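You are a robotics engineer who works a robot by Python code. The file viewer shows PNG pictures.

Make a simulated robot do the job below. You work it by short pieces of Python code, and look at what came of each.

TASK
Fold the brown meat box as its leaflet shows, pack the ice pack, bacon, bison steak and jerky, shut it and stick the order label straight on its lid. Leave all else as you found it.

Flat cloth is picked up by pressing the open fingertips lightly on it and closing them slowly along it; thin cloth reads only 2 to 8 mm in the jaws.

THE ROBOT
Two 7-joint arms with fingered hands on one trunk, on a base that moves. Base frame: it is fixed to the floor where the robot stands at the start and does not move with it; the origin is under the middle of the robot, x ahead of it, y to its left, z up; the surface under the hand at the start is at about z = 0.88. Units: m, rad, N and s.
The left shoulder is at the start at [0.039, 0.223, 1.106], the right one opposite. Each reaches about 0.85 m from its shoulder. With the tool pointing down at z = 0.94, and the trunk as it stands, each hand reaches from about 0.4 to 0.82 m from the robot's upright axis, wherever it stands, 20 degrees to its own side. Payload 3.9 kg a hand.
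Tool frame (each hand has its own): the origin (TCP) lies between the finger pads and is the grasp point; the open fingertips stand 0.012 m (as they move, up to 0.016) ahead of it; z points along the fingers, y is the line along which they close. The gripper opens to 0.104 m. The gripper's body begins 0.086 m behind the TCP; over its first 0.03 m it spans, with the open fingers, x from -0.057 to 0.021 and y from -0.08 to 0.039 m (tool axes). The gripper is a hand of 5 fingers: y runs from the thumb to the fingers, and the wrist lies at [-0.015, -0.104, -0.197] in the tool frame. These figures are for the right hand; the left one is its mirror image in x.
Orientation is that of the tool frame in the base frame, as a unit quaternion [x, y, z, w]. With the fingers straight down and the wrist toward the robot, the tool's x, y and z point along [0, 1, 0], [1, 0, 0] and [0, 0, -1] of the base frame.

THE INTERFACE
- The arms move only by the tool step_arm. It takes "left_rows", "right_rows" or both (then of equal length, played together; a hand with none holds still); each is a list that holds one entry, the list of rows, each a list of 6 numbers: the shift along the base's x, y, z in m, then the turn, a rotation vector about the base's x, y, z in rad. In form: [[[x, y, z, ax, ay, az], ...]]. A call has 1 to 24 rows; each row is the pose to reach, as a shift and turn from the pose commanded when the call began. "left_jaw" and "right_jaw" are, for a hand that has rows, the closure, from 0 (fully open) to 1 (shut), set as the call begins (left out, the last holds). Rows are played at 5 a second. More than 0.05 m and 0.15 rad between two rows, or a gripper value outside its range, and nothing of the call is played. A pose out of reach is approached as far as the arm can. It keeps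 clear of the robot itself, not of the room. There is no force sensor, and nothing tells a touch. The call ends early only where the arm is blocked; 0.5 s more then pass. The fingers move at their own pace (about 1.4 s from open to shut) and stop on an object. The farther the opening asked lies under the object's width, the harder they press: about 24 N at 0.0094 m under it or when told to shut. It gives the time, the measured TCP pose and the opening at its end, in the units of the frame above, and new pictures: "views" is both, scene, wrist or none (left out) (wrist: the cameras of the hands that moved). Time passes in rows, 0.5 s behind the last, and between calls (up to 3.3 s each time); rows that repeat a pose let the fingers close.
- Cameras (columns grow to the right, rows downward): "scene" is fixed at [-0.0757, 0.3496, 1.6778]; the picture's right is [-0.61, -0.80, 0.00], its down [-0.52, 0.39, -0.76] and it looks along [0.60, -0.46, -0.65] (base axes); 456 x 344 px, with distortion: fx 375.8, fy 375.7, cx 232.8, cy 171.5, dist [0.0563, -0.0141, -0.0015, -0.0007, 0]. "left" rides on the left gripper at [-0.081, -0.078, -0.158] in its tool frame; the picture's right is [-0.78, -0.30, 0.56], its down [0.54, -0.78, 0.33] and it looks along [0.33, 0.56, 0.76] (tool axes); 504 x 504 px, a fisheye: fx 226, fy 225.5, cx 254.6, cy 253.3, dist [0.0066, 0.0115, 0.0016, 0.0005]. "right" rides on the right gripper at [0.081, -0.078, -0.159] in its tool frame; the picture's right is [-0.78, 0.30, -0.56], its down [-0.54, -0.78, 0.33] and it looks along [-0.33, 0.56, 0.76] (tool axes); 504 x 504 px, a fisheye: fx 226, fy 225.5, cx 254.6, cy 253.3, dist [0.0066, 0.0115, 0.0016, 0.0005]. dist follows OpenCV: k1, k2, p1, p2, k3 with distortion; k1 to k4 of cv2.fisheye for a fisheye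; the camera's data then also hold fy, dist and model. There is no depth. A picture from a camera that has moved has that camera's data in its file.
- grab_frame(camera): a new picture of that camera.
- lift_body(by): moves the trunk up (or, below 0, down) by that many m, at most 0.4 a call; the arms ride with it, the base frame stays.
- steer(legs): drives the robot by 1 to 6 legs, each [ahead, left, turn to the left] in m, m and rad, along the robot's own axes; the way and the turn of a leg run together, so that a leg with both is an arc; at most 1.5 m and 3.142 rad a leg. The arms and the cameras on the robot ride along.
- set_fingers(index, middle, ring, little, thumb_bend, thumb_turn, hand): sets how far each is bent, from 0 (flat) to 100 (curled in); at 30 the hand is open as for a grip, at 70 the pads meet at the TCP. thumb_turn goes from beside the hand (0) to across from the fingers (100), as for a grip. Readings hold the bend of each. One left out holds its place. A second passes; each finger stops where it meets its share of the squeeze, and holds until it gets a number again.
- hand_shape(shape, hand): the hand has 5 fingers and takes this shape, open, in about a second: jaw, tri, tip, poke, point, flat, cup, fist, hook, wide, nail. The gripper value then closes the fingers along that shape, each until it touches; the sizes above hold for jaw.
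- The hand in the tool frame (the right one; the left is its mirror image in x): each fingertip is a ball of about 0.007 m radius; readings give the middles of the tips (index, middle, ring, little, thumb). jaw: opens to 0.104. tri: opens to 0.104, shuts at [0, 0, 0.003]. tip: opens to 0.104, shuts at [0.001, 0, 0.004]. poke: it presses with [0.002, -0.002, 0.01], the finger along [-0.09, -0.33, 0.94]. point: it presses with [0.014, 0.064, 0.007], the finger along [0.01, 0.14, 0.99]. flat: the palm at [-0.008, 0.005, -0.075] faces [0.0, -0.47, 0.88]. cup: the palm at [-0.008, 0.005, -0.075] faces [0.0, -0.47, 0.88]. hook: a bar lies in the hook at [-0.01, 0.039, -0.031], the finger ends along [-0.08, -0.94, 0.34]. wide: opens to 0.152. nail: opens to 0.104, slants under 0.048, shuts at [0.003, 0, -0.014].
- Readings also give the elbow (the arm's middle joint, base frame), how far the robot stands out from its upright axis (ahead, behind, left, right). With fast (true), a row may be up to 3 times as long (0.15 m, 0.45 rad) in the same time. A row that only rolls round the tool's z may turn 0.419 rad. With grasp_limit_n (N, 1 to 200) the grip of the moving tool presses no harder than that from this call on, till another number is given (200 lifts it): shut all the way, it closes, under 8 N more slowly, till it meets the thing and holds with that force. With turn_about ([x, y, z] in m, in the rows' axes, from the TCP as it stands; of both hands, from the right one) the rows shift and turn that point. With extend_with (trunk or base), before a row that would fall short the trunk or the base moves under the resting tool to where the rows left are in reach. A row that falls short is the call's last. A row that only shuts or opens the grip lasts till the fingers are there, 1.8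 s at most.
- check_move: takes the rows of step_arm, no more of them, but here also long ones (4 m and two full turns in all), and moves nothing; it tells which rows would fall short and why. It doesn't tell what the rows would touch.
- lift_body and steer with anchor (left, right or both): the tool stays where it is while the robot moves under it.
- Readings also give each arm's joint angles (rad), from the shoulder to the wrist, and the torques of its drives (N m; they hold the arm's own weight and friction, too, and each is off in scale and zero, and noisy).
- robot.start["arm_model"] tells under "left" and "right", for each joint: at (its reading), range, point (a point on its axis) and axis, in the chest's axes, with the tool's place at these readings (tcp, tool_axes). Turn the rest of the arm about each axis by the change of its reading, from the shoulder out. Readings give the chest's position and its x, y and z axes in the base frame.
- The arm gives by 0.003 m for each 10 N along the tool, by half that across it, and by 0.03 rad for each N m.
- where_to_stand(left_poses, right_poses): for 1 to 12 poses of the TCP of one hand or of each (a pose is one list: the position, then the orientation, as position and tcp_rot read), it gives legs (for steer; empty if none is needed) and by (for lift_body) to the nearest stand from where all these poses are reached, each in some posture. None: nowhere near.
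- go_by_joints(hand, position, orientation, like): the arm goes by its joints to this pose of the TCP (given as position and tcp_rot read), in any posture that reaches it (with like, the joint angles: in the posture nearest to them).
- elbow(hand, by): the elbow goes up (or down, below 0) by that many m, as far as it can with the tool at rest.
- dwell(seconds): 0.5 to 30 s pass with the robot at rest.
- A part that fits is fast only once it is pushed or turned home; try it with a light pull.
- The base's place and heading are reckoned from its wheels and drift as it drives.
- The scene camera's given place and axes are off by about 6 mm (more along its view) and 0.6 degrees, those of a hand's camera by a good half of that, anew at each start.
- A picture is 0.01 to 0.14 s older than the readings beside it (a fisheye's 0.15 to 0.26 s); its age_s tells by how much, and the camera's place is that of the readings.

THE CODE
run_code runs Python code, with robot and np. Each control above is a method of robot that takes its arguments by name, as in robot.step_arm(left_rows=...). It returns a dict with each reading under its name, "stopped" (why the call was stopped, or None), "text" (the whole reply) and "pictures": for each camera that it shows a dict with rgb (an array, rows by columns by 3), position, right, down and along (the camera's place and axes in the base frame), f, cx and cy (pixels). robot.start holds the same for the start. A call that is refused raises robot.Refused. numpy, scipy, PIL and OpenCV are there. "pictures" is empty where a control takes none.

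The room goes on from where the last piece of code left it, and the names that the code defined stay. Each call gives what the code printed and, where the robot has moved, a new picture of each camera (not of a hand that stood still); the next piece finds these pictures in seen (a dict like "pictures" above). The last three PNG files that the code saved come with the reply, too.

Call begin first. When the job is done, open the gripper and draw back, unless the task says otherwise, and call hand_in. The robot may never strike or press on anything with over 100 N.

Request:
begin()

```text
The code runs in /workdir/runs/start0.
clock: 0.0
left_position: [0.5085, 0.2861, 1.1754]
left_tcp_rot: [0.706, 0.708, 0.0, 0.0]
left_opening: 0.1036
left_shape: jaw
left_bend: [30.0, 30.0, 30.0, 30.0, 30.0, 97.0]
left_fingertips: [[-0.0056, 0.058, 0.003], [0.011, 0.0596, 0.0037], [0.0282, 0.0598, -0.0003], [0.0431, 0.0574, -0.0189], [-0.0001, -0.0588, 0.0026]]
left_joint angles: [1.714, 0.764, -0.675, 1.644, 1.138, -2.011, 0.586]
left_joint torques: [14.25, 0.67, 4.15, 0.26, -0.44, 0.7, -0.04]
left_elbow: [0.286, 0.4422, 1.1332]
right_position: [0.3396, -0.4532, 1.0667]
right_tcp_rot: [0.707, 0.708, 0.0, 0.0]
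right_opening: 0.1034
right_shape: jaw
right_bend: [30.0, 30.0, 30.0, 30.0, 30.0, 97.0]
right_fingertips: [[0.006, 0.0578, 0.0027], [-0.0106, 0.0593, 0.0034], [-0.0279, 0.0589, 0.0002], [-0.043, 0.0569, -0.0195], [0.0003, -0.0592, 0.0013]]
right_joint angles: [1.398, 1.85, -0.787, 2.094, -1.435, 1.363, -2.82]
right_joint torques: [1.61, 3.05, 6.5, -1.41, -0.36, -0.58, -0.03]
right_elbow: [-0.031, -0.5416, 1.1415]
trunk travel left (down, up): [-0.225, 0.166]
robot x, y, heading: [0.0006, -0.0024, 0.003]
stands out: [0.584, 0.405, 0.52, 0.61]
chest position: [0.0003, -0.0013, 1.1102]
chest axes: [[0.9949, 0.0001, -0.1004], [0.0, 1.0, 0.0007], [0.1004, -0.0007, 0.9949]]
at 0 s; pictures: scene, right, left
```

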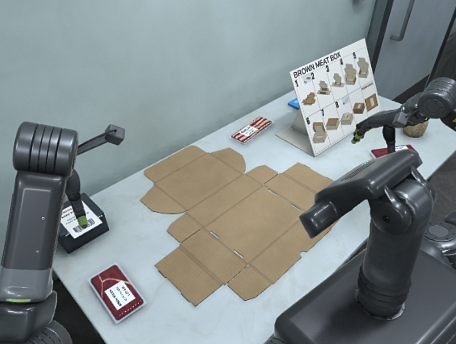

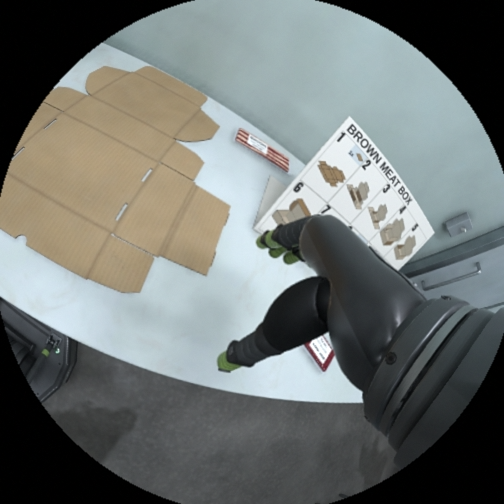

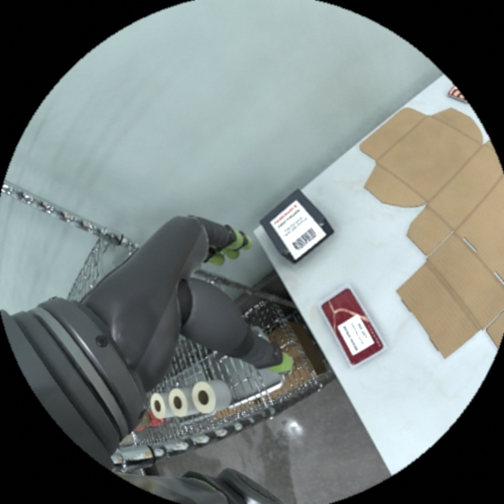

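```python
import numpy as np, cv2, os
from PIL import Image
from scipy.spatial.transform import Rotation as R
print(robot.start.keys())
for k,v in robot.start['pictures'].items():
    print(k,{a:(b if a!='rgb' else b.shape) for a,b in v.items()})
print(robot.start['arm_model'])
print(os.getcwd(), os.listdir('.'))
def up(p,name,box=None,s=3):
    im=p['rgb'] if isinstance(p,dict) else p
    if box is not None: im=im[box[1]:box[3],box[0]:box[2]]
    im=cv2.resize(np.ascontiguousarray(im),None,fx=s,fy=s,interpolation=cv2.INTER_CUBIC)
    Image.fromarray(im).save(name)
P0=robot.start['pictures']
up(P0['scene'],'a.png',s=3)
up(P0['right'],'b.png',s=2.5)
up(P0['left'],'c.png',s=2.5)
```

```text
dict_keys(['stopped', 'text', 'clock', 'left_position', 'left_tcp_rot', 'left_opening', 'left_shape', 'left_bend', 'left_fingertips', 'left_joint angles', 'left_joint torques', 'left_elbow', 'right_position', 'right_tcp_rot', 'right_opening', 'right_shape', 'right_bend', 'right_fingertips', 'right_joint angles', 'right_joint torques', 'right_elbow', 'trunk travel left (down, up)', 'robot x, y, heading', 'stands out', 'chest position', 'chest axes', 'pictures', 'arm_model'])
scene {'position': array([-0.0757,  0.3496,  1.6778]), 'right': array([-0.6055, -0.7959,  0.    ]), 'down': array([-0.518 ,  0.3941, -0.7592]), 'along': array([ 0.6042, -0.4597, -0.6509]), 'f': 375.8, 'cx': 232.8, 'cy': 171.5, 'fy': 375.7, 'dist': array([ 0.0563, -0.0141, -0.0015, -0.0007,  0.    ]), 'model': 'radial', 'age_s': 0.07, 'rgb': (344, 456, 3)}
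right {'position': array([ 0.2591, -0.3718,  1.2257]), 'right': array([ 0.2962, -0.7756,  0.5573]), 'down': array([-0.7768, -0.5352, -0.332 ]), 'along': array([ 0.5557, -0.3345, -0.761 ]), 'f': 226.0, 'cx': 254.6, 'cy': 253.3, 'fy': 225.5, 'dist': array([0.0066, 0.0115, 0.0016, 0.0005]), 'model': 'fisheye', 'age_s': 0.239, 'rgb': (504, 504, 3)}
left {'position': array([0.4296, 0.2048, 1.3336]), 'right': array([-0.2978, -0.7746, -0.5579]), 'down': array([-0.7763,  0.5366, -0.3307]), 'along': array([ 0.5556,  0.3345, -0.7612]), 'f': 226.0, 'cx': 254.6, 'cy': 253.3, 'fy': 225.5, 'dist': array([0.0066, 0.0115, 0.0016, 0.0005]), 'model': 'fisheye', 'age_s': 0.204, 'rgb': (504, 504, 3)}
{'left': {'at': [1.71339, 0.76376, -0.67614, 1.64323, 1.13726, -2.0101, 0.58643], 'range': [[-1.15192, 2.96706], [-0.40143, 2.56563], [-2.56563, 2.56563], [0.03491, 2.51327], [-2.86234, 2.86234], [-2.00713, 2.00713], [-3.00197, 3.00197]], 'point': [[0.0396, 0.1544, 0.0005], [0.0396, 0.2239, 0.0004], [0.1099, 0.2918, 0.0105], [0.2802, 0.4414, 0.0506], [0.3205, 0.4062, 0.1336], [0.375, 0.3033, 0.3032], [0.4123, 0.3033, 0.2628]], 'axis': [[-0.0001, -1.0, 0.0007], [-0.1424, 0.0007, 0.9898], [-0.7149, -0.6917, -0.1023], [0.623, -0.5638, -0.5422], [-0.2648, 0.5003, -0.8244], [-0.4063, -0.8332, -0.3751], [-0.6789, 0.0005, 0.7342]], 'slides': [False, False, False, False, False, False, False], 'tcp': [0.4987, 0.2882, 0.1174], 'tool_axes': [[0.0, 1.0, -0.0007], [0.9949, 0.0001, 0.1004], [0.1004, -0.0007, -0.9949]]}, 'right': {'at': [1.39871, 1.85057, -0.78749, 2.0937, -1.43414, 1.3624, -2.8201], 'range': [[-1.15192, 2.96706], [-0.40143, 2.56563], [-2.56563, 2.56563], [0.03491, 2.51327], [-2.86234, 2.86234], [-2.00713, 2.00713], [-3.00197, 3.00197]], 'point': [[0.0396, -0.1527, 0.0007], [0.0396, -0.2222,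 0.0007], [0.0128, -0.3167, 0.0055], [-0.0338, -0.541, 0.028], [0.049, -0.5295, 0.0809], [0.2179, -0.4656, 0.1791], [0.2553, -0.4657, 0.1387]], 'axis': [[-0.0001, -1.0, 0.0007], [-0.171, -0.0007, -0.9853], [-0.2722, -0.961, 0.0479], [-0.547, 0.1955, 0.814], [0.8218, 0.3106, 0.4777], [-0.2325, 0.9482, -0.2166], [0.6789, -0.0013, -0.7342]], 'slides': [False, False, False, False, False, False, False], 'tcp': [0.3416, -0.451, -0.0067], 'tool_axes': [[-0.0005, 1.0, -0.0022], [0.995, 0.0007, 0.1004], [0.1004, -0.0022, -0.9949]]}}
/workdir/runs/start0 ['now.json', '.link', '.new', '.mark', '.shown', 'printed.txt', 'pics']
at 0 s; pictures: a.png, b.png, c.png
```

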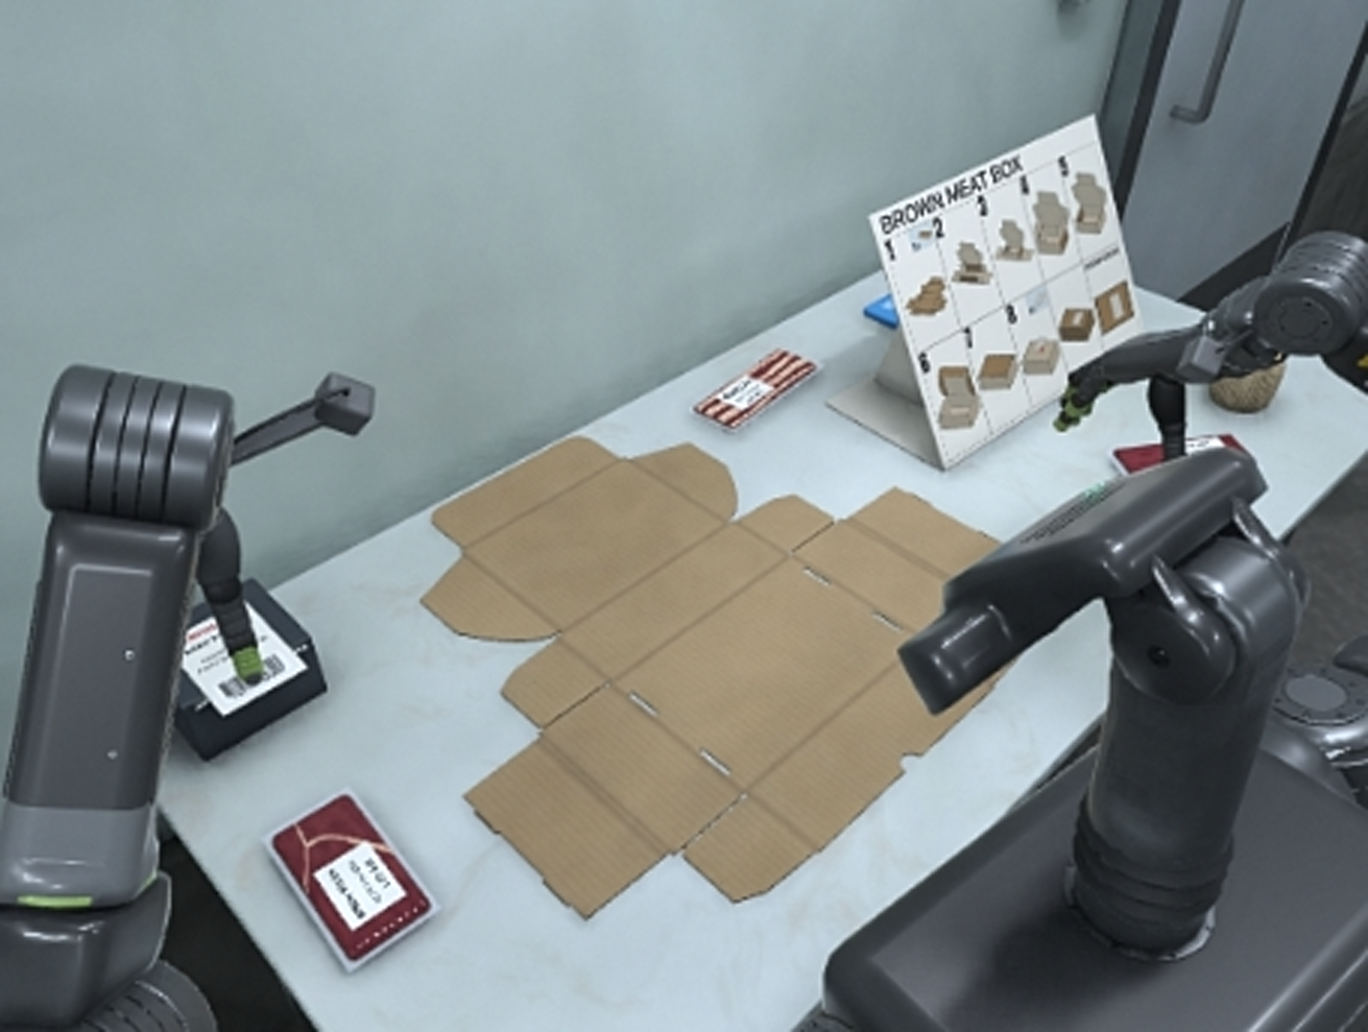

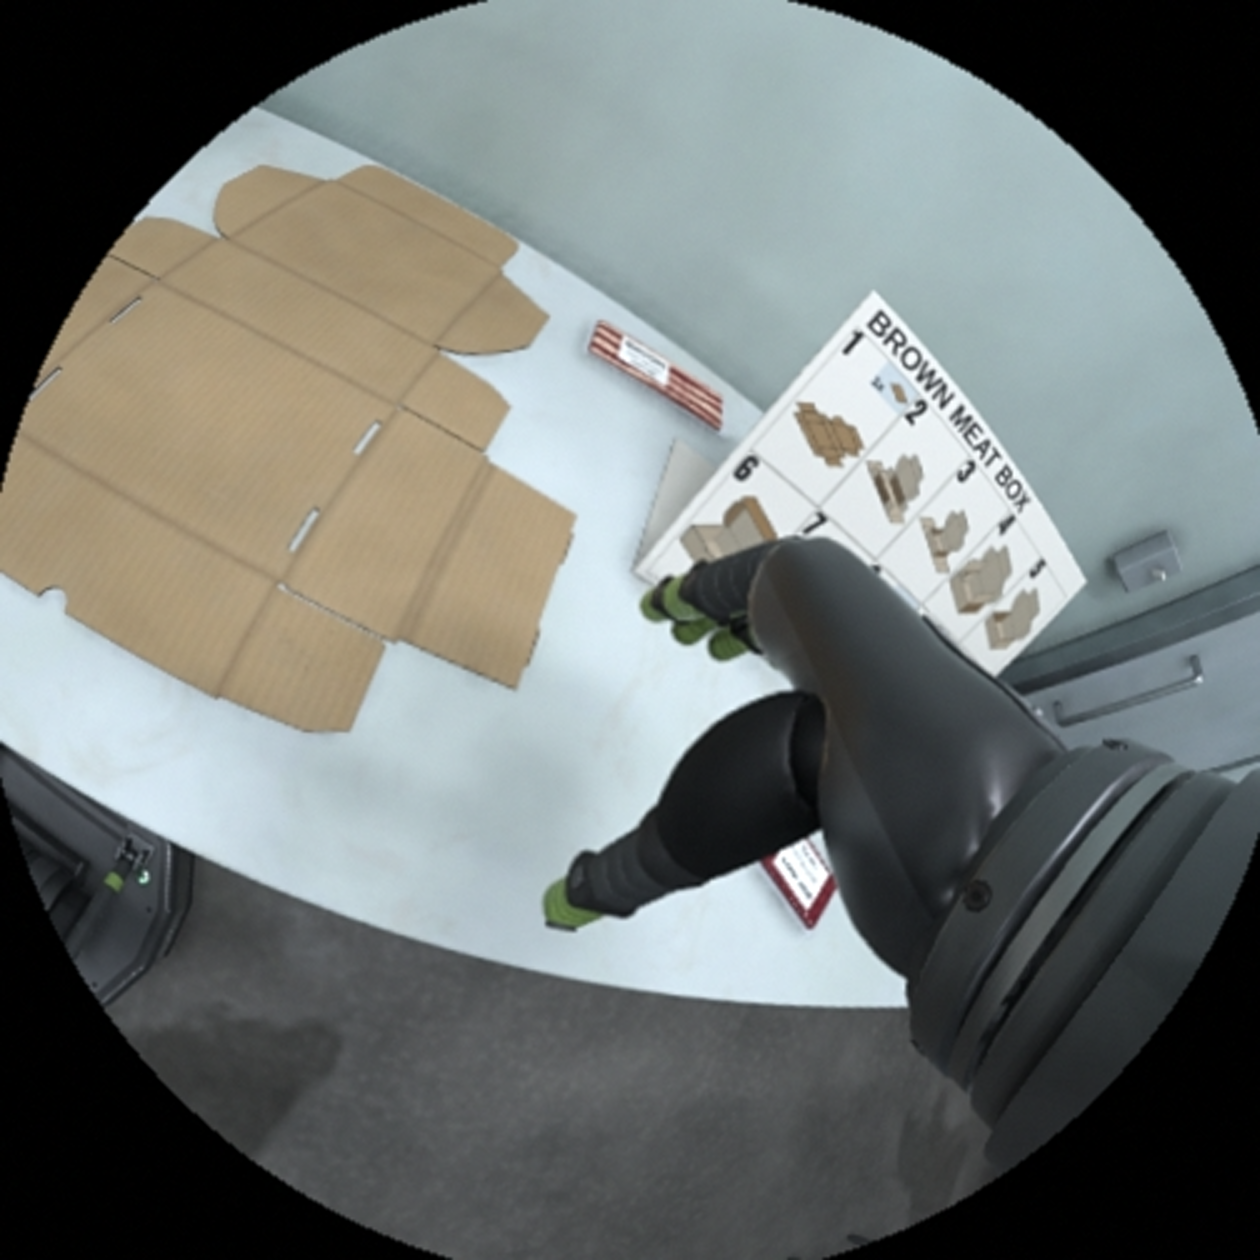

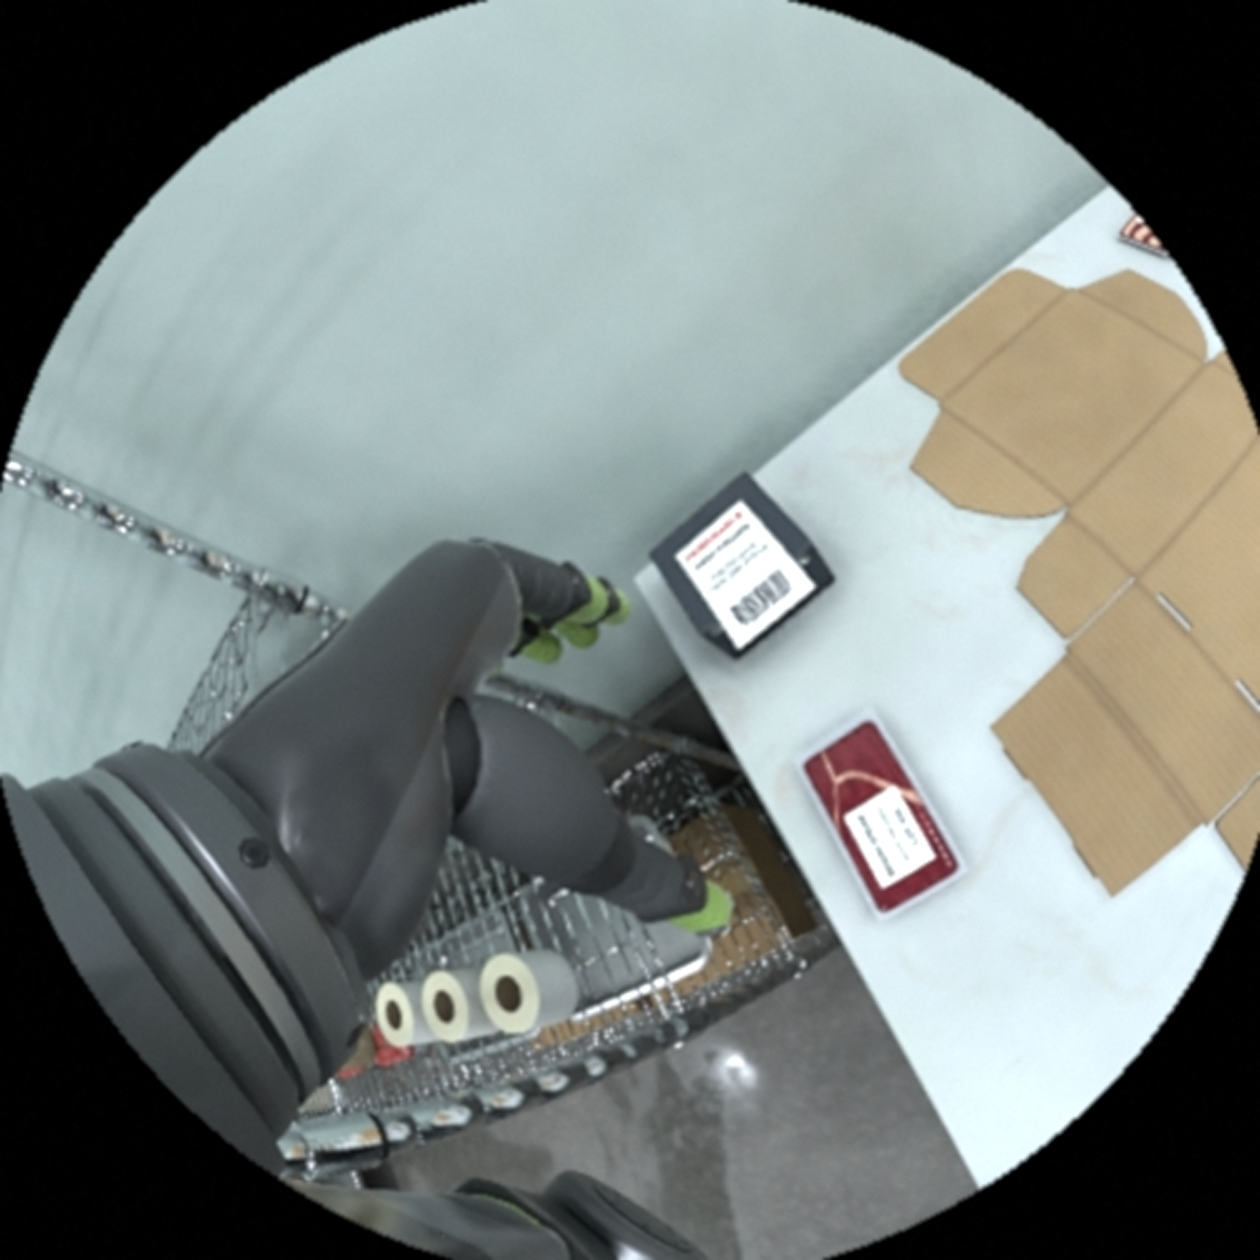

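```python
def camR(p): return np.array([p['right'],p['down'],p['along']],float)
def proj(p,X):
    X=np.asarray(X,float); sh=X.shape[:-1]
    c=(X.reshape(-1,3)-p['position'])@camR(p).T
    d=p['dist']
    if p['model']=='fisheye':
        r=np.hypot(c[:,0],c[:,1])+1e-12; th=np.arctan2(r,c[:,2])
        td=th*(1+d[0]*th**2+d[1]*th**4+d[2]*th**6+d[3]*th**8)
        u=p['f']*td*c[:,0]/r+p['cx']; v=p['fy']*td*c[:,1]/r+p['cy']
        bad=th>1.3
    else:
        z=np.maximum(c[:,2],1e-6); x=c[:,0]/z; y=c[:,1]/z; r2=x*x+y*y
        k=1+d[0]*r2+d[1]*r2**2+d[4]*r2**3
        u=p['f']*(x*k+2*d[2]*x*y+d[3]*(r2+2*x*x))+p['cx']; v=p['fy']*(y*k+d[2]*(r2+2*y*y)+2*d[3]*x*y)+p['cy']
        bad=(c[:,2]<0.01)|(r2>1.5)
    u[bad]=-999; v[bad]=-999
    return np.stack([u,v],-1).reshape(sh+(2,))
def ray(p,u,v):
    x=(u-p['cx'])/p['f']; y=(v-p['cy'])/p['fy']; d=p['dist']
    if p['model']=='fisheye':
        td=np.hypot(x,y)+1e-12; th=td
        for i in range(20): th=td/(1+d[0]*th**2+d[1]*th**4+d[2]*th**6+d[3]*th**8)
        c=np.array([np.sin(th)*x/td,np.sin(th)*y/td,np.cos(th)])
    else:
        K=np.array([[p['f'],0,p['cx']],[0,p['fy'],p['cy']],[0,0,1]])
        q=cv2.undistortPoints(np.array([[[u,v]]],float),K,np.array(d,float))[0,0]
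        c=np.array([q[0],q[1],1]); c/=np.linalg.norm(c)
    return camR(p).T@c
def bp(p,u,v,z=0.88):
    r=ray(p,u,v); o=np.array(p['position']); return o+r*(z-o[2])/r[2]
def tri(*obs):
    A=np.zeros((3,3)); b=np.zeros(3)
    for p,u,v in obs:
        r=ray(p,u,v); M=np.eye(3)-np.outer(r,r); A+=M; b+=M@p['position']
    X=np.linalg.solve(A,b)
    return X,[np.linalg.norm(np.cross(X-p['position'],ray(p,u,v))) for p,u,v in obs]
def ortho(p,name,xr=(0.15,0.85),yr=(-0.75,0.35),z=0.88,res=0.001,grid=0.05):
    xs=np.arange(xr[1],xr[0],-res); ys=np.arange(yr[1],yr[0],-res)
    Y,X=np.meshgrid(ys,xs)
    uv=proj(p,np.stack([X,Y,np.full_like(X,z)],-1)).astype(np.float32)
    im=cv2.remap(np.ascontiguousarray(p['rgb']),uv[...,0],uv[...,1],cv2.INTER_CUBIC)
    if grid:
        ov=im.copy()
        for x in np.arange(np.ceil(xr[0]/grid)*grid,xr[1],grid):
            r=int(round((xr[1]-x)/res)); cv2.line(ov,(0,r),(im.shape[1],r),(0,0,255),1)
        for y in np.arange(np.ceil(yr[0]/grid)*grid,yr[1],grid):
            c=int(round((yr[1]-y)/res)); cv2.line(ov,(c,0),(c,im.shape[0]),(0,0,255),1)
        im=cv2.addWeighted(ov,0.25,im,0.75,0)
        for x in np.arange(np.ceil(xr[0]/grid)*grid,xr[1],grid):
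            r=int(round((xr[1]-x)/res)); cv2.putText(im,'%.2f'%x,(2,r-2),0,0.4,(255,0,0),1)
        for y in np.arange(np.ceil(yr[0]/grid)*grid,yr[1],grid):
            c=int(round((yr[1]-y)/res)); cv2.putText(im,'%.2f'%y,(c+1,12),0,0.4,(255,0,0),1)
    if name: Image.fromarray(im).save(name)
    return im
def persp(p,name,target,fov=60,size=900,upv=(0,0,1)):
    o=np.array(p['position']); a=np.array(target,float)-o; a/=np.linalg.norm(a)
    r=np.cross(a,upv); r/=np.linalg.norm(r); d=np.cross(a,r)
    f=size/2/np.tan(np.radians(fov/2))
    U,V=np.meshgrid(np.arange(size)-size/2,np.arange(size)-size/2)
    X=o+a+U[...,None]/f*r+V[...,None]/f*d
    uv=proj(p,X).astype(np.float32)
    im=cv2.remap(np.ascontiguousarray(p['rgb']),uv[...,0],uv[...,1],cv2.INTER_CUBIC)
    if name: Image.fromarray(im).save(name)
    return dict(position=o,right=r,down=d,along=a,f=f,fy=f,cx=size/2,cy=size/2,dist=np.zeros(5),model='radial',rgb=im)
ortho(P0['scene'],'a.png',xr=(0.1,0.9),yr=(-0.95,0.4))
ortho(P0['right'],'b.png',xr=(0.1,0.9),yr=(-0.95,0.4))
ortho(P0['left'],'c.png',xr=(0.1,0.9),yr=(-0.95,0.4));
```

```text
at 0 s; pictures: a.png, b.png, c.png
```

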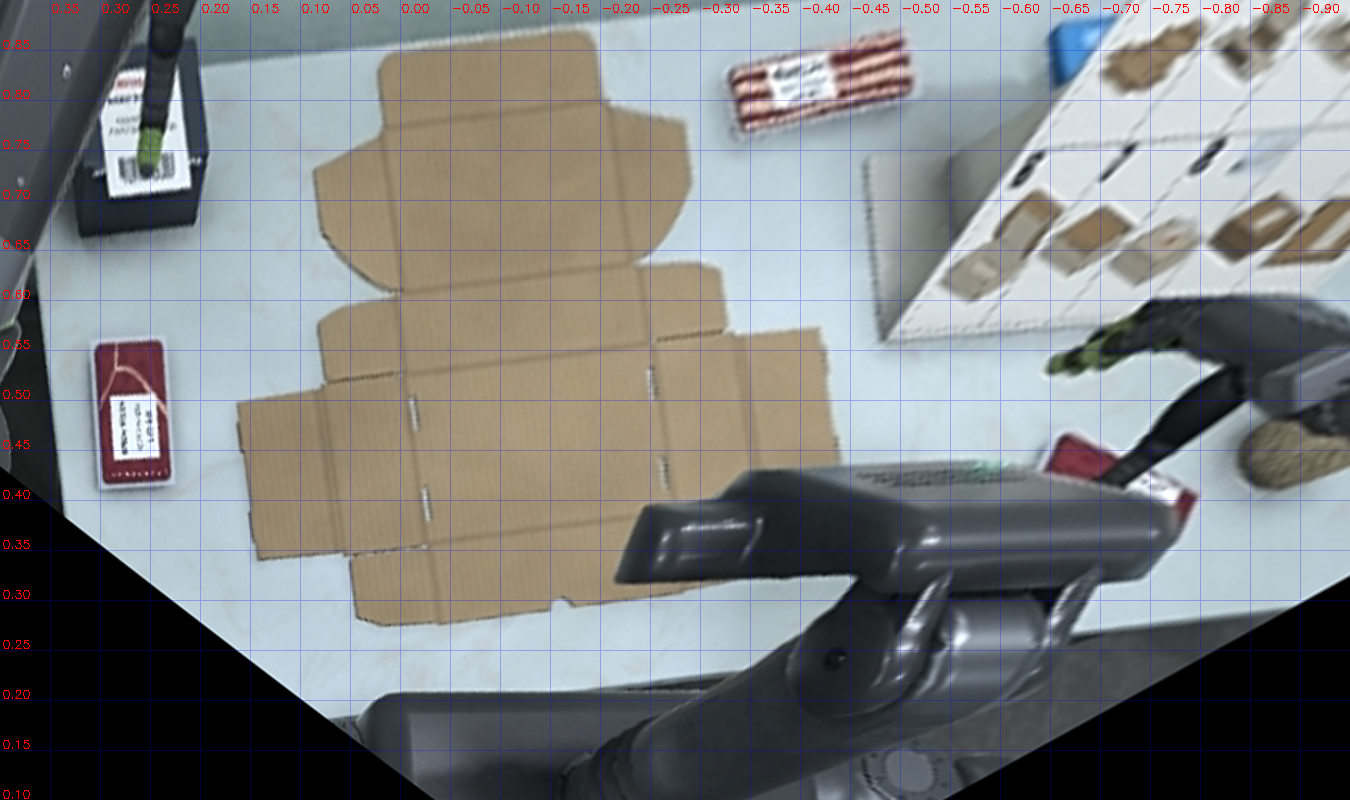

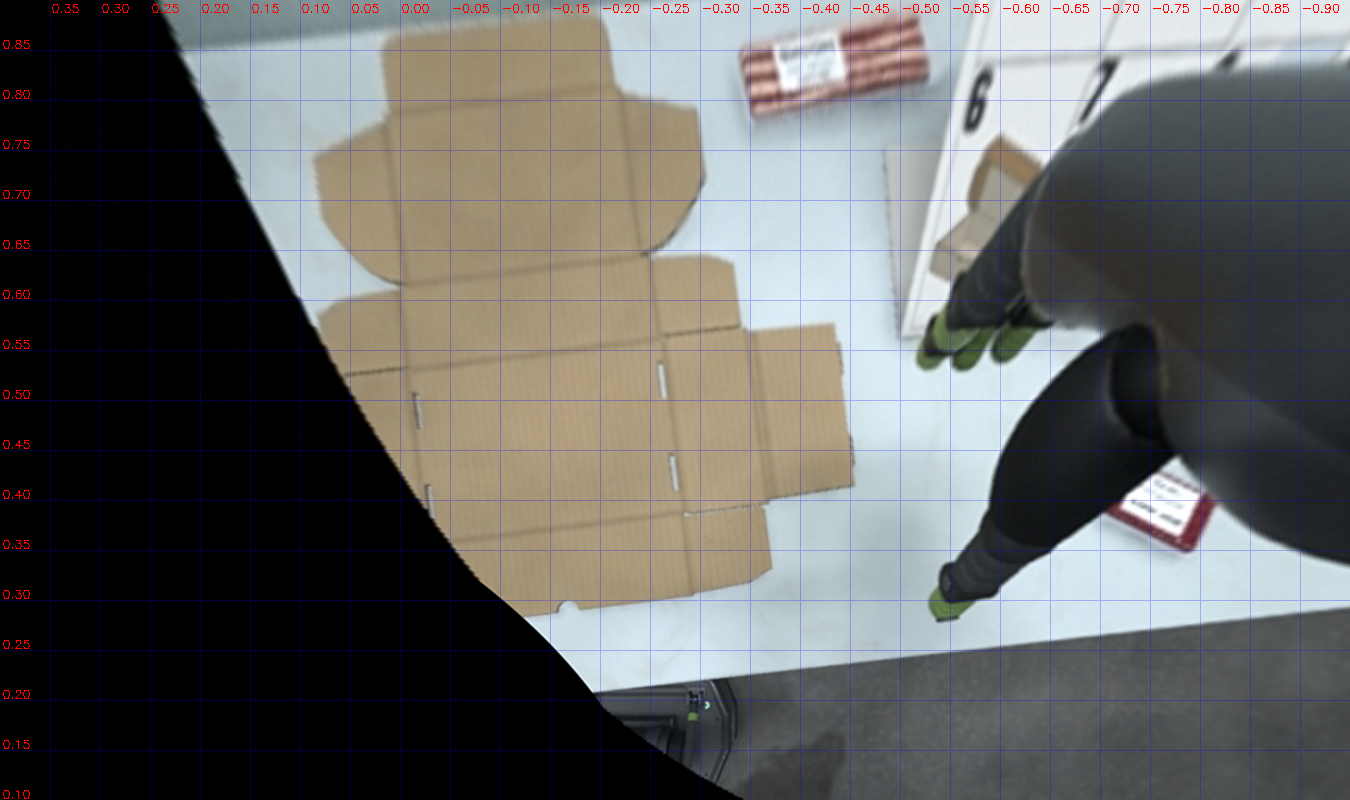

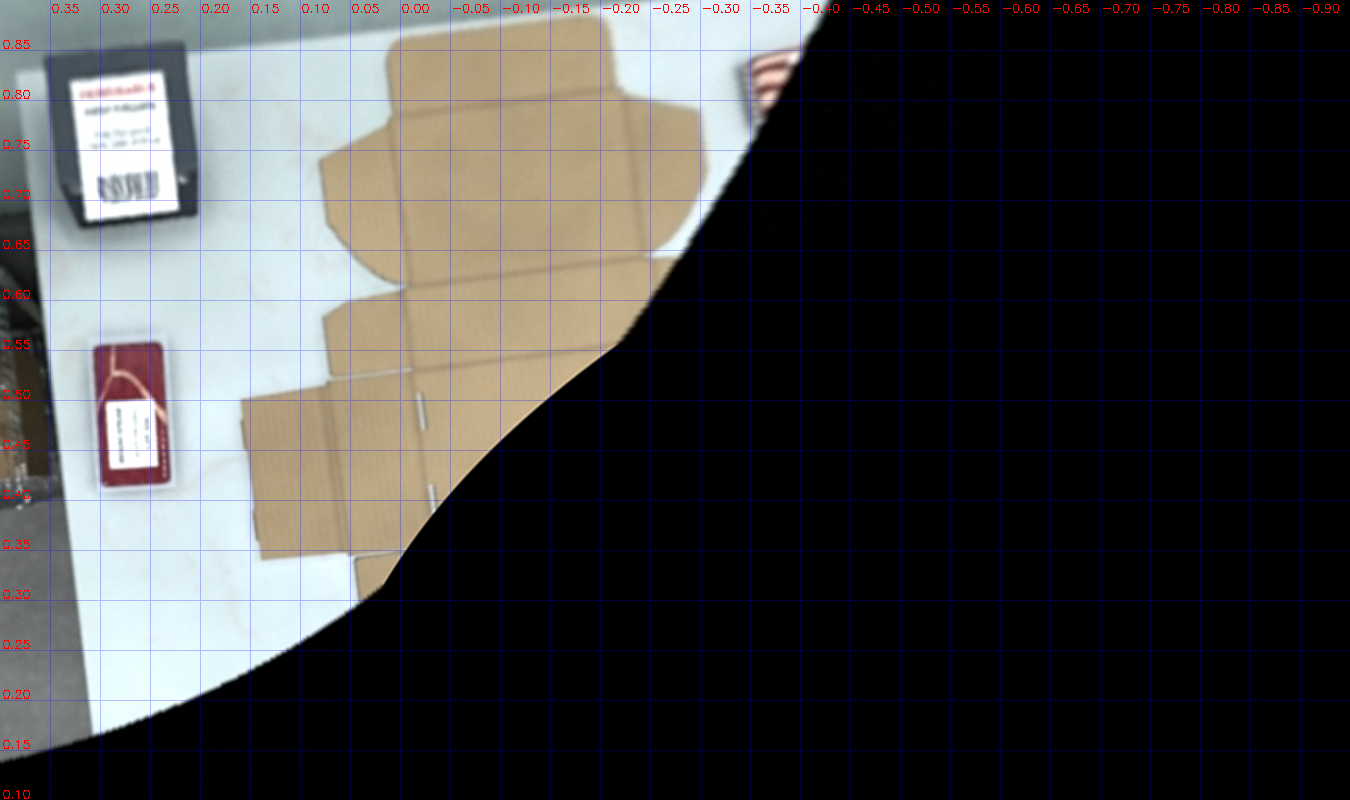

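```python
import time
S=dict(robot.start)
CMD={}
def sync(h=None):
    for k in ([h] if h else ['left','right']):
        CMD[k]=(np.array(S[k+'_position'],float),R.from_quat(S[k+'_tcp_rot']))
sync()
DOWN=R.from_matrix(np.array([[0,1,0],[1,0,0],[0,0,-1]]).T)
def rot(ax,deg):
    a={'x':[1,0,0],'y':[0,1,0],'z':[0,0,1]}[ax] if isinstance(ax,str) else ax
    a=np.array(a,float); return R.from_rotvec(a/np.linalg.norm(a)*np.radians(deg))
def upd(r):
    for k,v in r.items():
        if k!='pictures': S[k]=v
    return r
def interp(p0,r0,p1,r1,n):
    rv=(r1*r0.inv()).as_rotvec()
    return [(p0+(p1-p0)*t,R.from_rotvec(rv*t)*r0) for t in np.arange(1,n+1)/n]
def nsteps(p0,r0,p1,r1,v,w):
    return max(1,int(np.ceil(np.linalg.norm(p1-p0)/v-1e-9)),int(np.ceil((r1*r0.inv()).magnitude()/w-1e-9)))
def rows_of(h,poses):
    p0,r0=CMD[h]
    return [[list(map(float,np.r_[p-p0,(r*r0.inv()).as_rotvec()])) for p,r in poses]]
def play(L=None,Rr=None,lj=None,rj=None,**kw):
    n=len(L if L else Rr); i=0
    while i<n:
        a=dict(kw)
        if L: a['left_rows']=rows_of('left',L[i:i+24])
        if Rr: a['right_rows']=rows_of('right',Rr[i:i+24])
        if lj is not None and L: a['left_jaw']=lj
        if rj is not None and Rr: a['right_jaw']=rj
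        r=upd(robot.step_arm(**a))
        if L: CMD['left']=L[i:i+24][-1]
        if Rr: CMD['right']=Rr[i:i+24][-1]
        if r['stopped']:
            print('STOPPED:',r['stopped'])
            if L: sync('left')
            if Rr: sync('right')
            return False
        i+=24
    return True
def err(h):
    p,r=CMD[h]
    return np.round((np.array(S[h+'_position'])-p)*1000,1), np.round(np.degrees((R.from_quat(S[h+'_tcp_rot'])*r.inv()).as_rotvec()),1)
def st(hs=('left','right')):
    for h in hs:
        print(h,S[h+'_position'],'err',*err(h),'open',S[h+'_opening'],'q',np.round(S[h+'_joint angles'],2).tolist(),'el',S[h+'_elbow'])
def mv(L=None,Rr=None,v=0.035,w=0.12,lj=None,rj=None,hold=0,**kw):
    # L,Rr: (pos,rot) or list of them (waypoints); None parts keep
    def norm(h,W):
        if W is None: return None
        if isinstance(W,tuple): W=[W]
        out=[]; p,r=CMD[h]
        for a,b in W:
            p=p if a is None else np.array(a,float); r=r if b is None else b; out.append((p,r))
        return out
    W={'left':norm('left',L),'right':norm('right',Rr)}
    hs=[h for h in W if W[h]]; m=max(len(W[h]) for h in hs)
    cur={h:CMD[h] for h in hs}; P={h:[] for h in hs}
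    for i in range(m):
        t={h:W[h][min(i,len(W[h])-1)] for h in hs}
        n=max(nsteps(*cur[h],*t[h],v,w) for h in hs)
        for h in hs: P[h]+=interp(*cur[h],*t[h],n); cur[h]=t[h]
    for h in hs: P[h]+=[P[h][-1]]*hold
    return play(P.get('left'),P.get('right'),lj,rj,**kw)
def chk(h,*W):
    r=robot.check_move(**{h+'_rows':rows_of(h,[(np.array(p,float),q) for p,q in W])}); print(r['text']); return r
def pic(c): return robot.grab_frame(camera=c)['pictures'][c]
chk('right',([0.42,-0.62,1.05],DOWN))
ok=mv(Rr=([0.42,-0.62,1.05],DOWN)); st()
p=pic('right'); persp(p,'a.png',[0.62,-0.66,1.0],fov=80,size=1200);
```

```text
right hand would fall short: row 1 (row 1: joint 7 at its end (1 is at the shoulder); short by 0.115 m and 0.0 rad; another posture of the arm reaches the last pose; with extend_with the robot looks for a place from which the rows are in reach)
right fingertips at the last pose, as now bent (base frame): [[0.477, -0.613, 1.048], [0.478, -0.63, 1.047], [0.478, -0.647, 1.051], [0.476, -0.662, 1.07], [0.36, -0.619, 1.049]]
left [0.5081, 0.2866, 1.1753] err [-0.4  0.5 -0.1] [0. 0. 0.] open 0.1035 q [1.73, 0.76, -0.69, 1.64, 1.14, -2.01, 0.59] el [0.287, 0.4397, 1.1316]
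right [0.3698, -0.5155, 1.0616] err [-50.2 104.5  11.6] [-0.1  0.1  0.1] open 0.1039 q [1.68, 1.74, -1.05, 1.85, -1.5, 1.44, -3.01] el [0.0005, -0.5493, 1.1142]
at 2 s; pictures: scene, right, a.png
```

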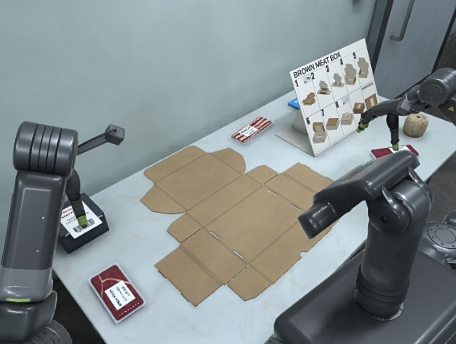

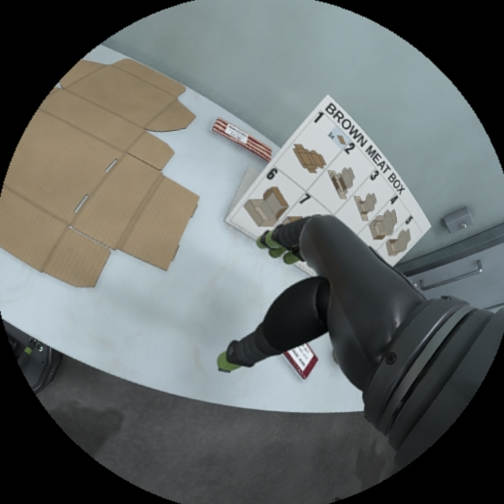

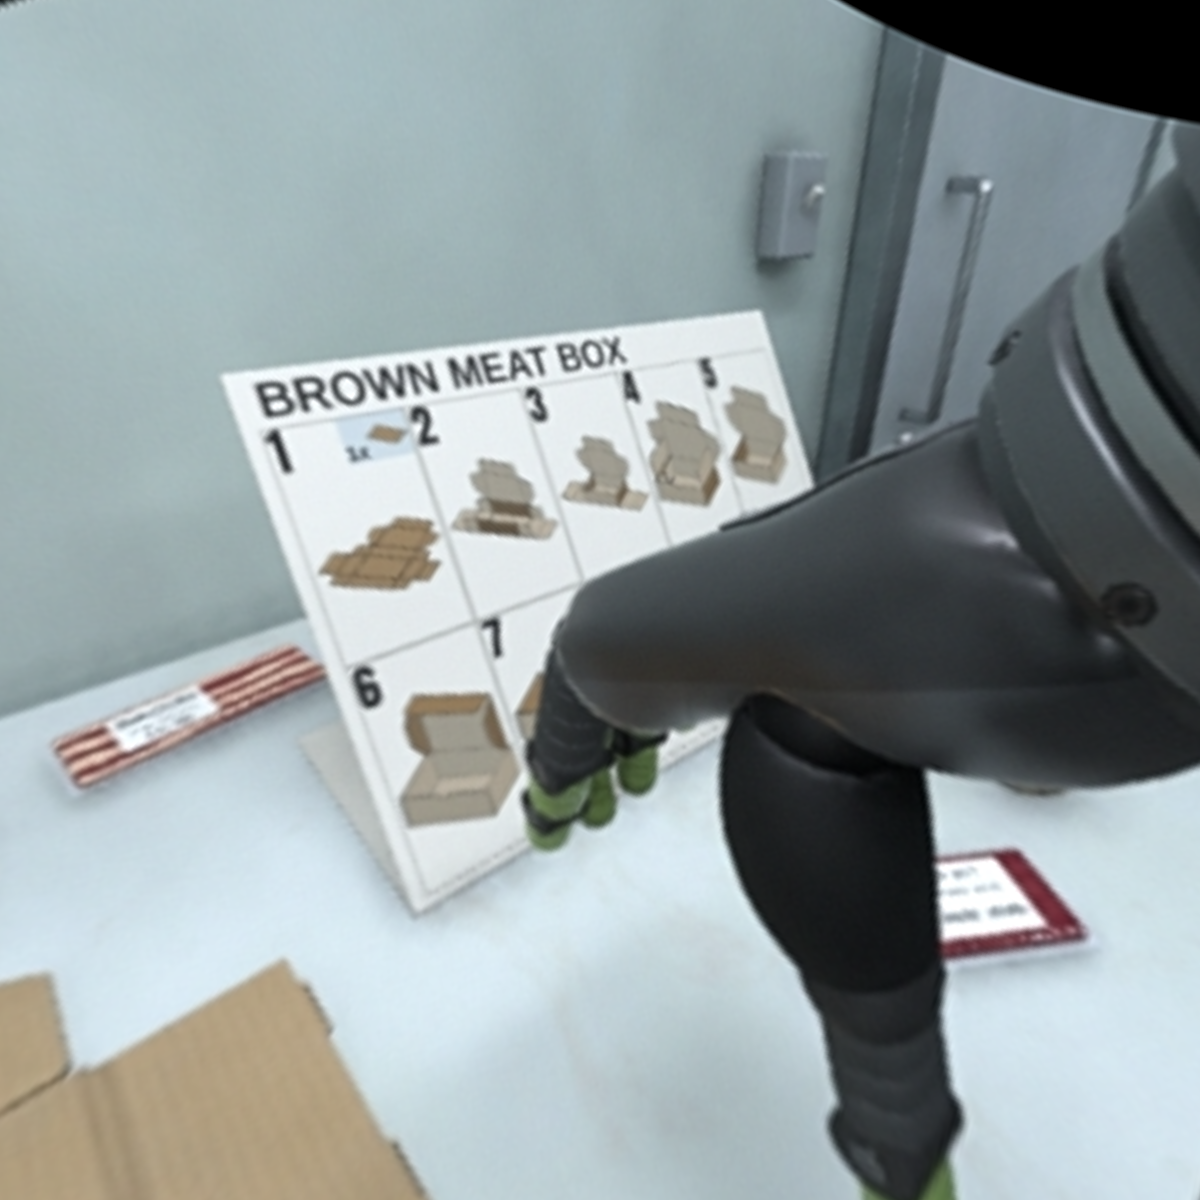

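```python
print(S['text'])
from scipy.optimize import least_squares
AM=robot.start['arm_model']
def chestT():
    return np.array(S['chest position']),np.array(S['chest axes']).T
def rodr(a,t):
    K=np.array([[0,-a[2],a[1]],[a[2],0,-a[0]],[-a[1],a[0],0]]); return np.eye(3)+np.sin(t)*K+(1-np.cos(t))*K@K
for h in AM:
    AM[h]['ax']=[np.array(a)/np.linalg.norm(a) for a in AM[h]['axis']]; AM[h]['pt']=np.array(AM[h]['point'])
def fk(h,q,ch=None,full=False):
    m=AM[h]; cp,cR=ch if ch else chestT()
    Rm=cR.copy(); t=cp.copy(); pts=[]; axs=[]
    for i in range(7):
        p=m['pt'][i]; pts.append(Rm@p+t); axs.append(Rm@m['ax'][i])
        Ri=rodr(m['ax'][i],q[i]-m['at'][i]); t=t+Rm@(p-Ri@p); Rm=Rm@Ri
    P=Rm@np.array(m['tcp'])+t; Q=Rm@np.array(m['tool_axes']).T
    return (P,Q,np.array(pts),np.array(axs)) if full else (P,Q)
for h in AM:
    P,Q,pts,_=fk(h,S[h+'_joint angles'],full=True); print(P,S[h+'_position'],(R.from_matrix(Q)*R.from_quat(S[h+'_tcp_rot']).inv()).magnitude(),pts.round(3))
def ik(h,p,r,q0,ch=None,it=80,center=0.05):
    lo,hi=np.array(AM[h]['range']).T; q=np.clip(np.array(q0,float),lo,hi); Rt=r.as_matrix(); p=np.array(p,float)
    for k in range(it):
        P,Q,pts,axs=fk(h,q,ch,True)
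        e=np.r_[p-P,0.3*R.from_matrix(Rt@Q.T).as_rotvec()]
        J=np.vstack([np.cross(axs,P-pts).T,0.3*axs.T])
        Ji=J.T@np.linalg.inv(J@J.T+1e-4*np.eye(6))
        x=(q-(lo+hi)/2)/((hi-lo)/2)
        g=-center*x**5*4 if k<it-12 else 0*x
        dq=Ji@e+(np.eye(7)-Ji@J)@g
        q=np.clip(q+dq*min(1,0.4/(np.abs(dq).max()+1e-9)),lo,hi)
    P,Q=fk(h,q,ch)
    return q,np.linalg.norm(p-P)+0.3*R.from_matrix(Rt@Q.T).magnitude(),np.minimum(q-lo,hi-q).min()
def ikall(h,p,r,n=20,ch=None,show=True):
    lo,hi=np.array(AM[h]['range']).T; out=[]; rg=np.random.default_rng(0)
    for i in range(n):
        q,e,m=ik(h,p,r,rg.uniform(lo,hi),ch)
        if e<2e-3 and not any(np.abs(q-o[0]).max()<0.3 for o in out): out.append((q,m))
    out.sort(key=lambda o:-o[1])
    if show:
        for q,m in out: print(q.round(2),'margin %.2f'%m,'elbow',fk(h,q,ch,True)[2][3].round(2))
    return out
for pp in ([0.42,-0.62,1.05],[0.45,-0.25,0.98]):
    print(pp); ikall('right',pp,DOWN)
```

```text
clock: 2.5
left_position: [0.5081, 0.2866, 1.1753]
left_tcp_rot: [0.706, 0.708, 0.0, 0.0]
left_opening: 0.1035
left_shape: jaw
left_bend: [30.0, 30.0, 30.0, 30.0, 30.0, 97.0]
left_fingertips: [[-0.0056, 0.058, 0.003], [0.011, 0.0596, 0.0037], [0.0282, 0.0598, -0.0003], [0.0431, 0.0574, -0.0189], [-0.0001, -0.0588, 0.0026]]
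left_joint angles: [1.731, 0.764, -0.686, 1.637, 1.145, -2.011, 0.586]
left_joint torques: [14.24, 1.11, 4.14, 0.14, -0.4, 0.67, -0.02]
left_elbow: [0.287, 0.4397, 1.1316]
right_position: [0.3698, -0.5155, 1.0616]
right_tcp_rot: [0.707, 0.708, -0.001, 0.0]
right_opening: 0.1039
right_shape: jaw
right_bend: [30.0, 30.0, 30.0, 30.0, 30.0, 97.0]
right_fingertips: [[0.006, 0.0578, 0.0027], [-0.0106, 0.0593, 0.0034], [-0.0279, 0.0589, 0.0002], [-0.043, 0.0569, -0.0195], [0.0003, -0.0592, 0.0013]]
right_joint angles: [1.679, 1.74, -1.051, 1.85, -1.504, 1.435, -3.009]
right_joint torques: [3.17, 0.04, 7.3, -0.51, -0.06, -0.55, -0.07]
right_elbow: [0.0005, -0.5493, 1.1142]
right hand out of reach, approached as far as the arm can: row 3 (row 3: joint 7 at its end (1 is at the shoulder); short by 0.022 m and 0.0 rad)
right joints allow a turn about the tool's z of: [1.047, 0.0]
trunk travel left (down, up): [-0.225, 0.166]
robot x, y, heading: [0.0006, -0.0024, 0.003]
stands out: [0.584, 0.406, 0.52, 0.607]
chest position: [0.0008, -0.0001, 1.1074]
chest axes: [[0.9946, 0.0001, -0.1041], [0.0, 1.0, 0.0009], [0.1041, -0.0009, 0.9946]]
[0.50794879 0.28776245 1.17732606] [0.5081, 0.2866, 1.1753] 0.005009701755882914 [[0.04  0.154 1.104]
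 [0.04  0.224 1.104]
 [0.111 0.292 1.108]
 [0.284 0.441 1.133]
 [0.333 0.406 1.212]
 [0.404 0.303 1.375]
 [0.437 0.303 1.331]]
[ 0.36968857 -0.51324315  1.06431824] [0.3698, -0.5155, 1.0616] 0.0023386345604569656 [[ 0.04  -0.153  1.104]
 [ 0.04  -0.222  1.104]
 [ 0.024 -0.319  1.104]
 [ 0.002 -0.548  1.114]
 [ 0.088 -0.555  1.163]
 [ 0.266 -0.528  1.262]
 [ 0.299 -0.528  1.218]]
[0.42, -0.62, 1.05]
[ 0.5   1.71 -0.1   1.35  1.78 -1.27 -0.24] margin 0.74 elbow [ 0.04 -0.55  1.15]
[-0.14  1.57  0.73  1.35  1.6  -1.41 -0.22] margin 0.60 elbow [ 0.06 -0.55  1.11]
[2.27 0.29 1.69 1.35 1.59 1.46 1.5 ] margin 0.55 elbow [ 0.3  -0.33  1.28]
[ 2.22  0.28  1.64  1.35 -1.49 -1.51 -1.64] margin 0.49 elbow [ 0.31 -0.33  1.26]
[ 0.2   2.12 -0.39  1.35 -0.67  0.87  2.63] margin 0.37 elbow [ 0.04 -0.51  1.27]
[-0.    2.36 -0.59  1.35 -0.07  0.76  2.25] margin 0.20 elbow [ 0.08 -0.46  1.33]
[ 0.54  1.66 -0.07  1.35 -1.42  1.32  2.91] margin 0.09 elbow [ 0.05 -0.55  1.14]
[ 1.82  1.57 -1.23  1.35 -1.53  1.41  2.92] margin 0.08 elbow [ 0.06 -0.55  1.11]
[-0.06  1.57  0.65  1.35 -1.54  1.41  2.92] margin 0.08 elbow [ 0.06 -0.55  1.11]
[0.45, -0.25, 0.98]
[ 1.78  1.17 -1.42  2.22 -1.95  1.42 -2.08] margin 0.29 elbow [ 0.19 -0.52  1.12]
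[ 1.48  1.13 -1.07  2.22  1.14 -1.55  1.01] margin 0.29 elbow [ 0.2  -0.51  1.08]
[-0.42  2.19  0.59  2.22 -1.8   0.92 -1.91] margin 0.29 elbow [ 0.16 -0.48  1.27]
[-0.46  2.16  0.64  2.22  1.34 -0.96  1.22] margin 0.29 elbow [ 0.16 -0.49  1.26]
at 2 s; pictures: none, as the robot has not moved
```

```python
def play(L=None,Rr=None,lj=None,rj=None,**kw):
    n=len(L if L else Rr); i=0
    while i<n:
        a=dict(kw)
        if L: a['left_rows']=rows_of('left',L[i:i+24])
        if Rr: a['right_rows']=rows_of('right',Rr[i:i+24])
        if lj is not None and L: a['left_jaw']=lj
        if rj is not None and Rr: a['right_jaw']=rj
        r=upd(robot.step_arm(**a))
        if L: CMD['left']=L[i:i+24][-1]
        if Rr: CMD['right']=Rr[i:i+24][-1]
        ex=extra(r)
        if r['stopped'] or any('out of reach' in e or 'short' in e for e in ex):
            print('STOPPED:',r['stopped'],ex)
            if L: sync('left')
            if Rr: sync('right')
            return False
        if ex: print(ex)
        i+=24
    return True
KEYS=('clock','left_','right_','trunk travel','robot x','stands out','chest ')
def extra(r): return [l for l in r['text'].split('\n') if l.strip() and not l.startswith(KEYS) and 'joints allow a turn' not in l]
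def gbj(h,p,r,like=None):
    a=dict(hand=h,position=list(map(float,p)),orientation=list(map(float,r.as_quat())))
    if like is not None: a['like']=list(map(float,like))
    x=upd(robot.go_by_joints(**a)); e=extra(x)
    if e or x['stopped']: print(x['stopped'],e)
    sync(h)
    if np.linalg.norm(CMD[h][0]-np.array(p))<0.004: CMD[h]=(np.array(p,float),r)
sync()
mv(Rr=([0.34,-0.40,1.13],DOWN))
o=ikall('right',[0.34,-0.42,1.13],DOWN)
q,e,m=ik('right',[0.34,-0.42,1.13],DOWN,[1.4,1.5,-1,2,1.4,-1.6,0.5]); print(q,e,m)
gbj('right',[0.34,-0.42,1.13],DOWN,q); st()
```

```text
[ 0.89  1.86 -0.15  2.04 -1.31  1.44 -2.73] margin 0.27 elbow [-0.01 -0.54  1.18]
[ 2.02  1.58 -1.08  2.04 -1.48  1.74 -2.68] margin 0.26 elbow [ 0.05 -0.55  1.12]
[-0.28  1.56  1.23  2.04 -1.48  1.76 -2.68] margin 0.25 elbow [ 0.05 -0.55  1.12]
[-0.1   1.56  1.05  2.04  1.66 -1.76  0.46] margin 0.25 elbow [ 0.05 -0.55  1.12]
[ 0.23  1.55  0.73  2.04 -1.49  1.77 -2.68] margin 0.24 elbow [ 0.05 -0.55  1.11]
[ 2.39 -0.33  1.44  2.04  1.44  1.68  1.42] margin 0.07 elbow [ 0.28 -0.13  1.31]
[ 2.42 -0.33  1.47  2.04 -1.71 -1.65 -1.72] margin 0.07 elbow [ 0.27 -0.13  1.32]
[ 1.48352605  1.5941236  -0.55000502  2.03765924  1.67159878 -1.72976691
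  0.46083082] 4.191600612283429e-16 0.277363091023918
left [0.5076, 0.2868, 1.1757] err [-0.5  0.2  0.4] [0. 0. 0.] open 0.1035 q [1.72, 0.77, -0.69, 1.64, 1.14, -2.0, 0.59] el [0.2832, 0.439, 1.1321]
right [0.3399, -0.4198, 1.1302] err [-0.1  0.2  0.2] [ 0.2 -0.2  0.2] open 0.1039 q [1.58, 1.59, -0.64, 2.04, 1.67, -1.73, 0.46] el [0.0454, -0.5515, 1.1237]
at 10 s; pictures: scene, right
```

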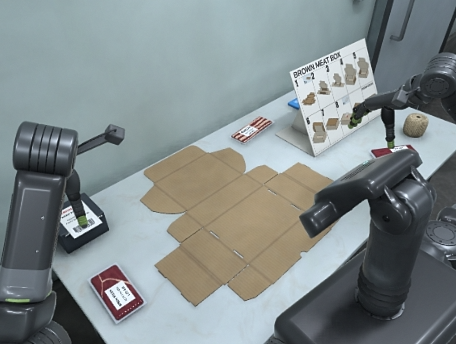

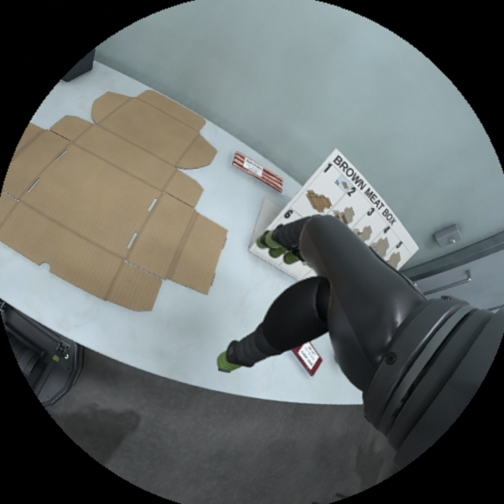

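```python
pr=seen['right']; ps=seen['scene']
TL=tri((pr,335,149),(ps,289.5,71)); TR=tri((pr,418,252),(ps,364,38)); BL=tri((pr,250,252),(ps,315,156))
print(TL,TR,BL)
r=rot('z',-25)*DOWN
mv(Rr=[([0.42,-0.62,1.08],r),([0.45,-0.66,0.98],r)]); st(['right'])
p1=pic('right'); persp(p1,'a.png',[0.62,-0.62,1.0],fov=85,size=1200);
```

```text
(array([ 0.72645255, -0.49424789,  1.12864118]), [np.float64(0.004194755560507267), np.float64(0.004194970614693502)]) (array([ 0.77324149, -0.95115366,  1.1137694 ]), [np.float64(0.012115166640826297), np.float64(0.012115204774767565)]) (array([ 0.58045003, -0.51694727,  0.85010498]), [np.float64(0.0021928605517825914), np.float64(0.00219359598866792)])
right [0.4502, -0.6604, 0.9795] err [ 0.2 -0.4 -0.5] [ 0.2  0.1 -0.1] open 0.1039 q [1.21, 1.55, -0.86, 1.36, 1.36, -1.18, 0.25] el [0.0672, -0.5479, 1.106]
at 13 s; pictures: scene, right, a.png
```

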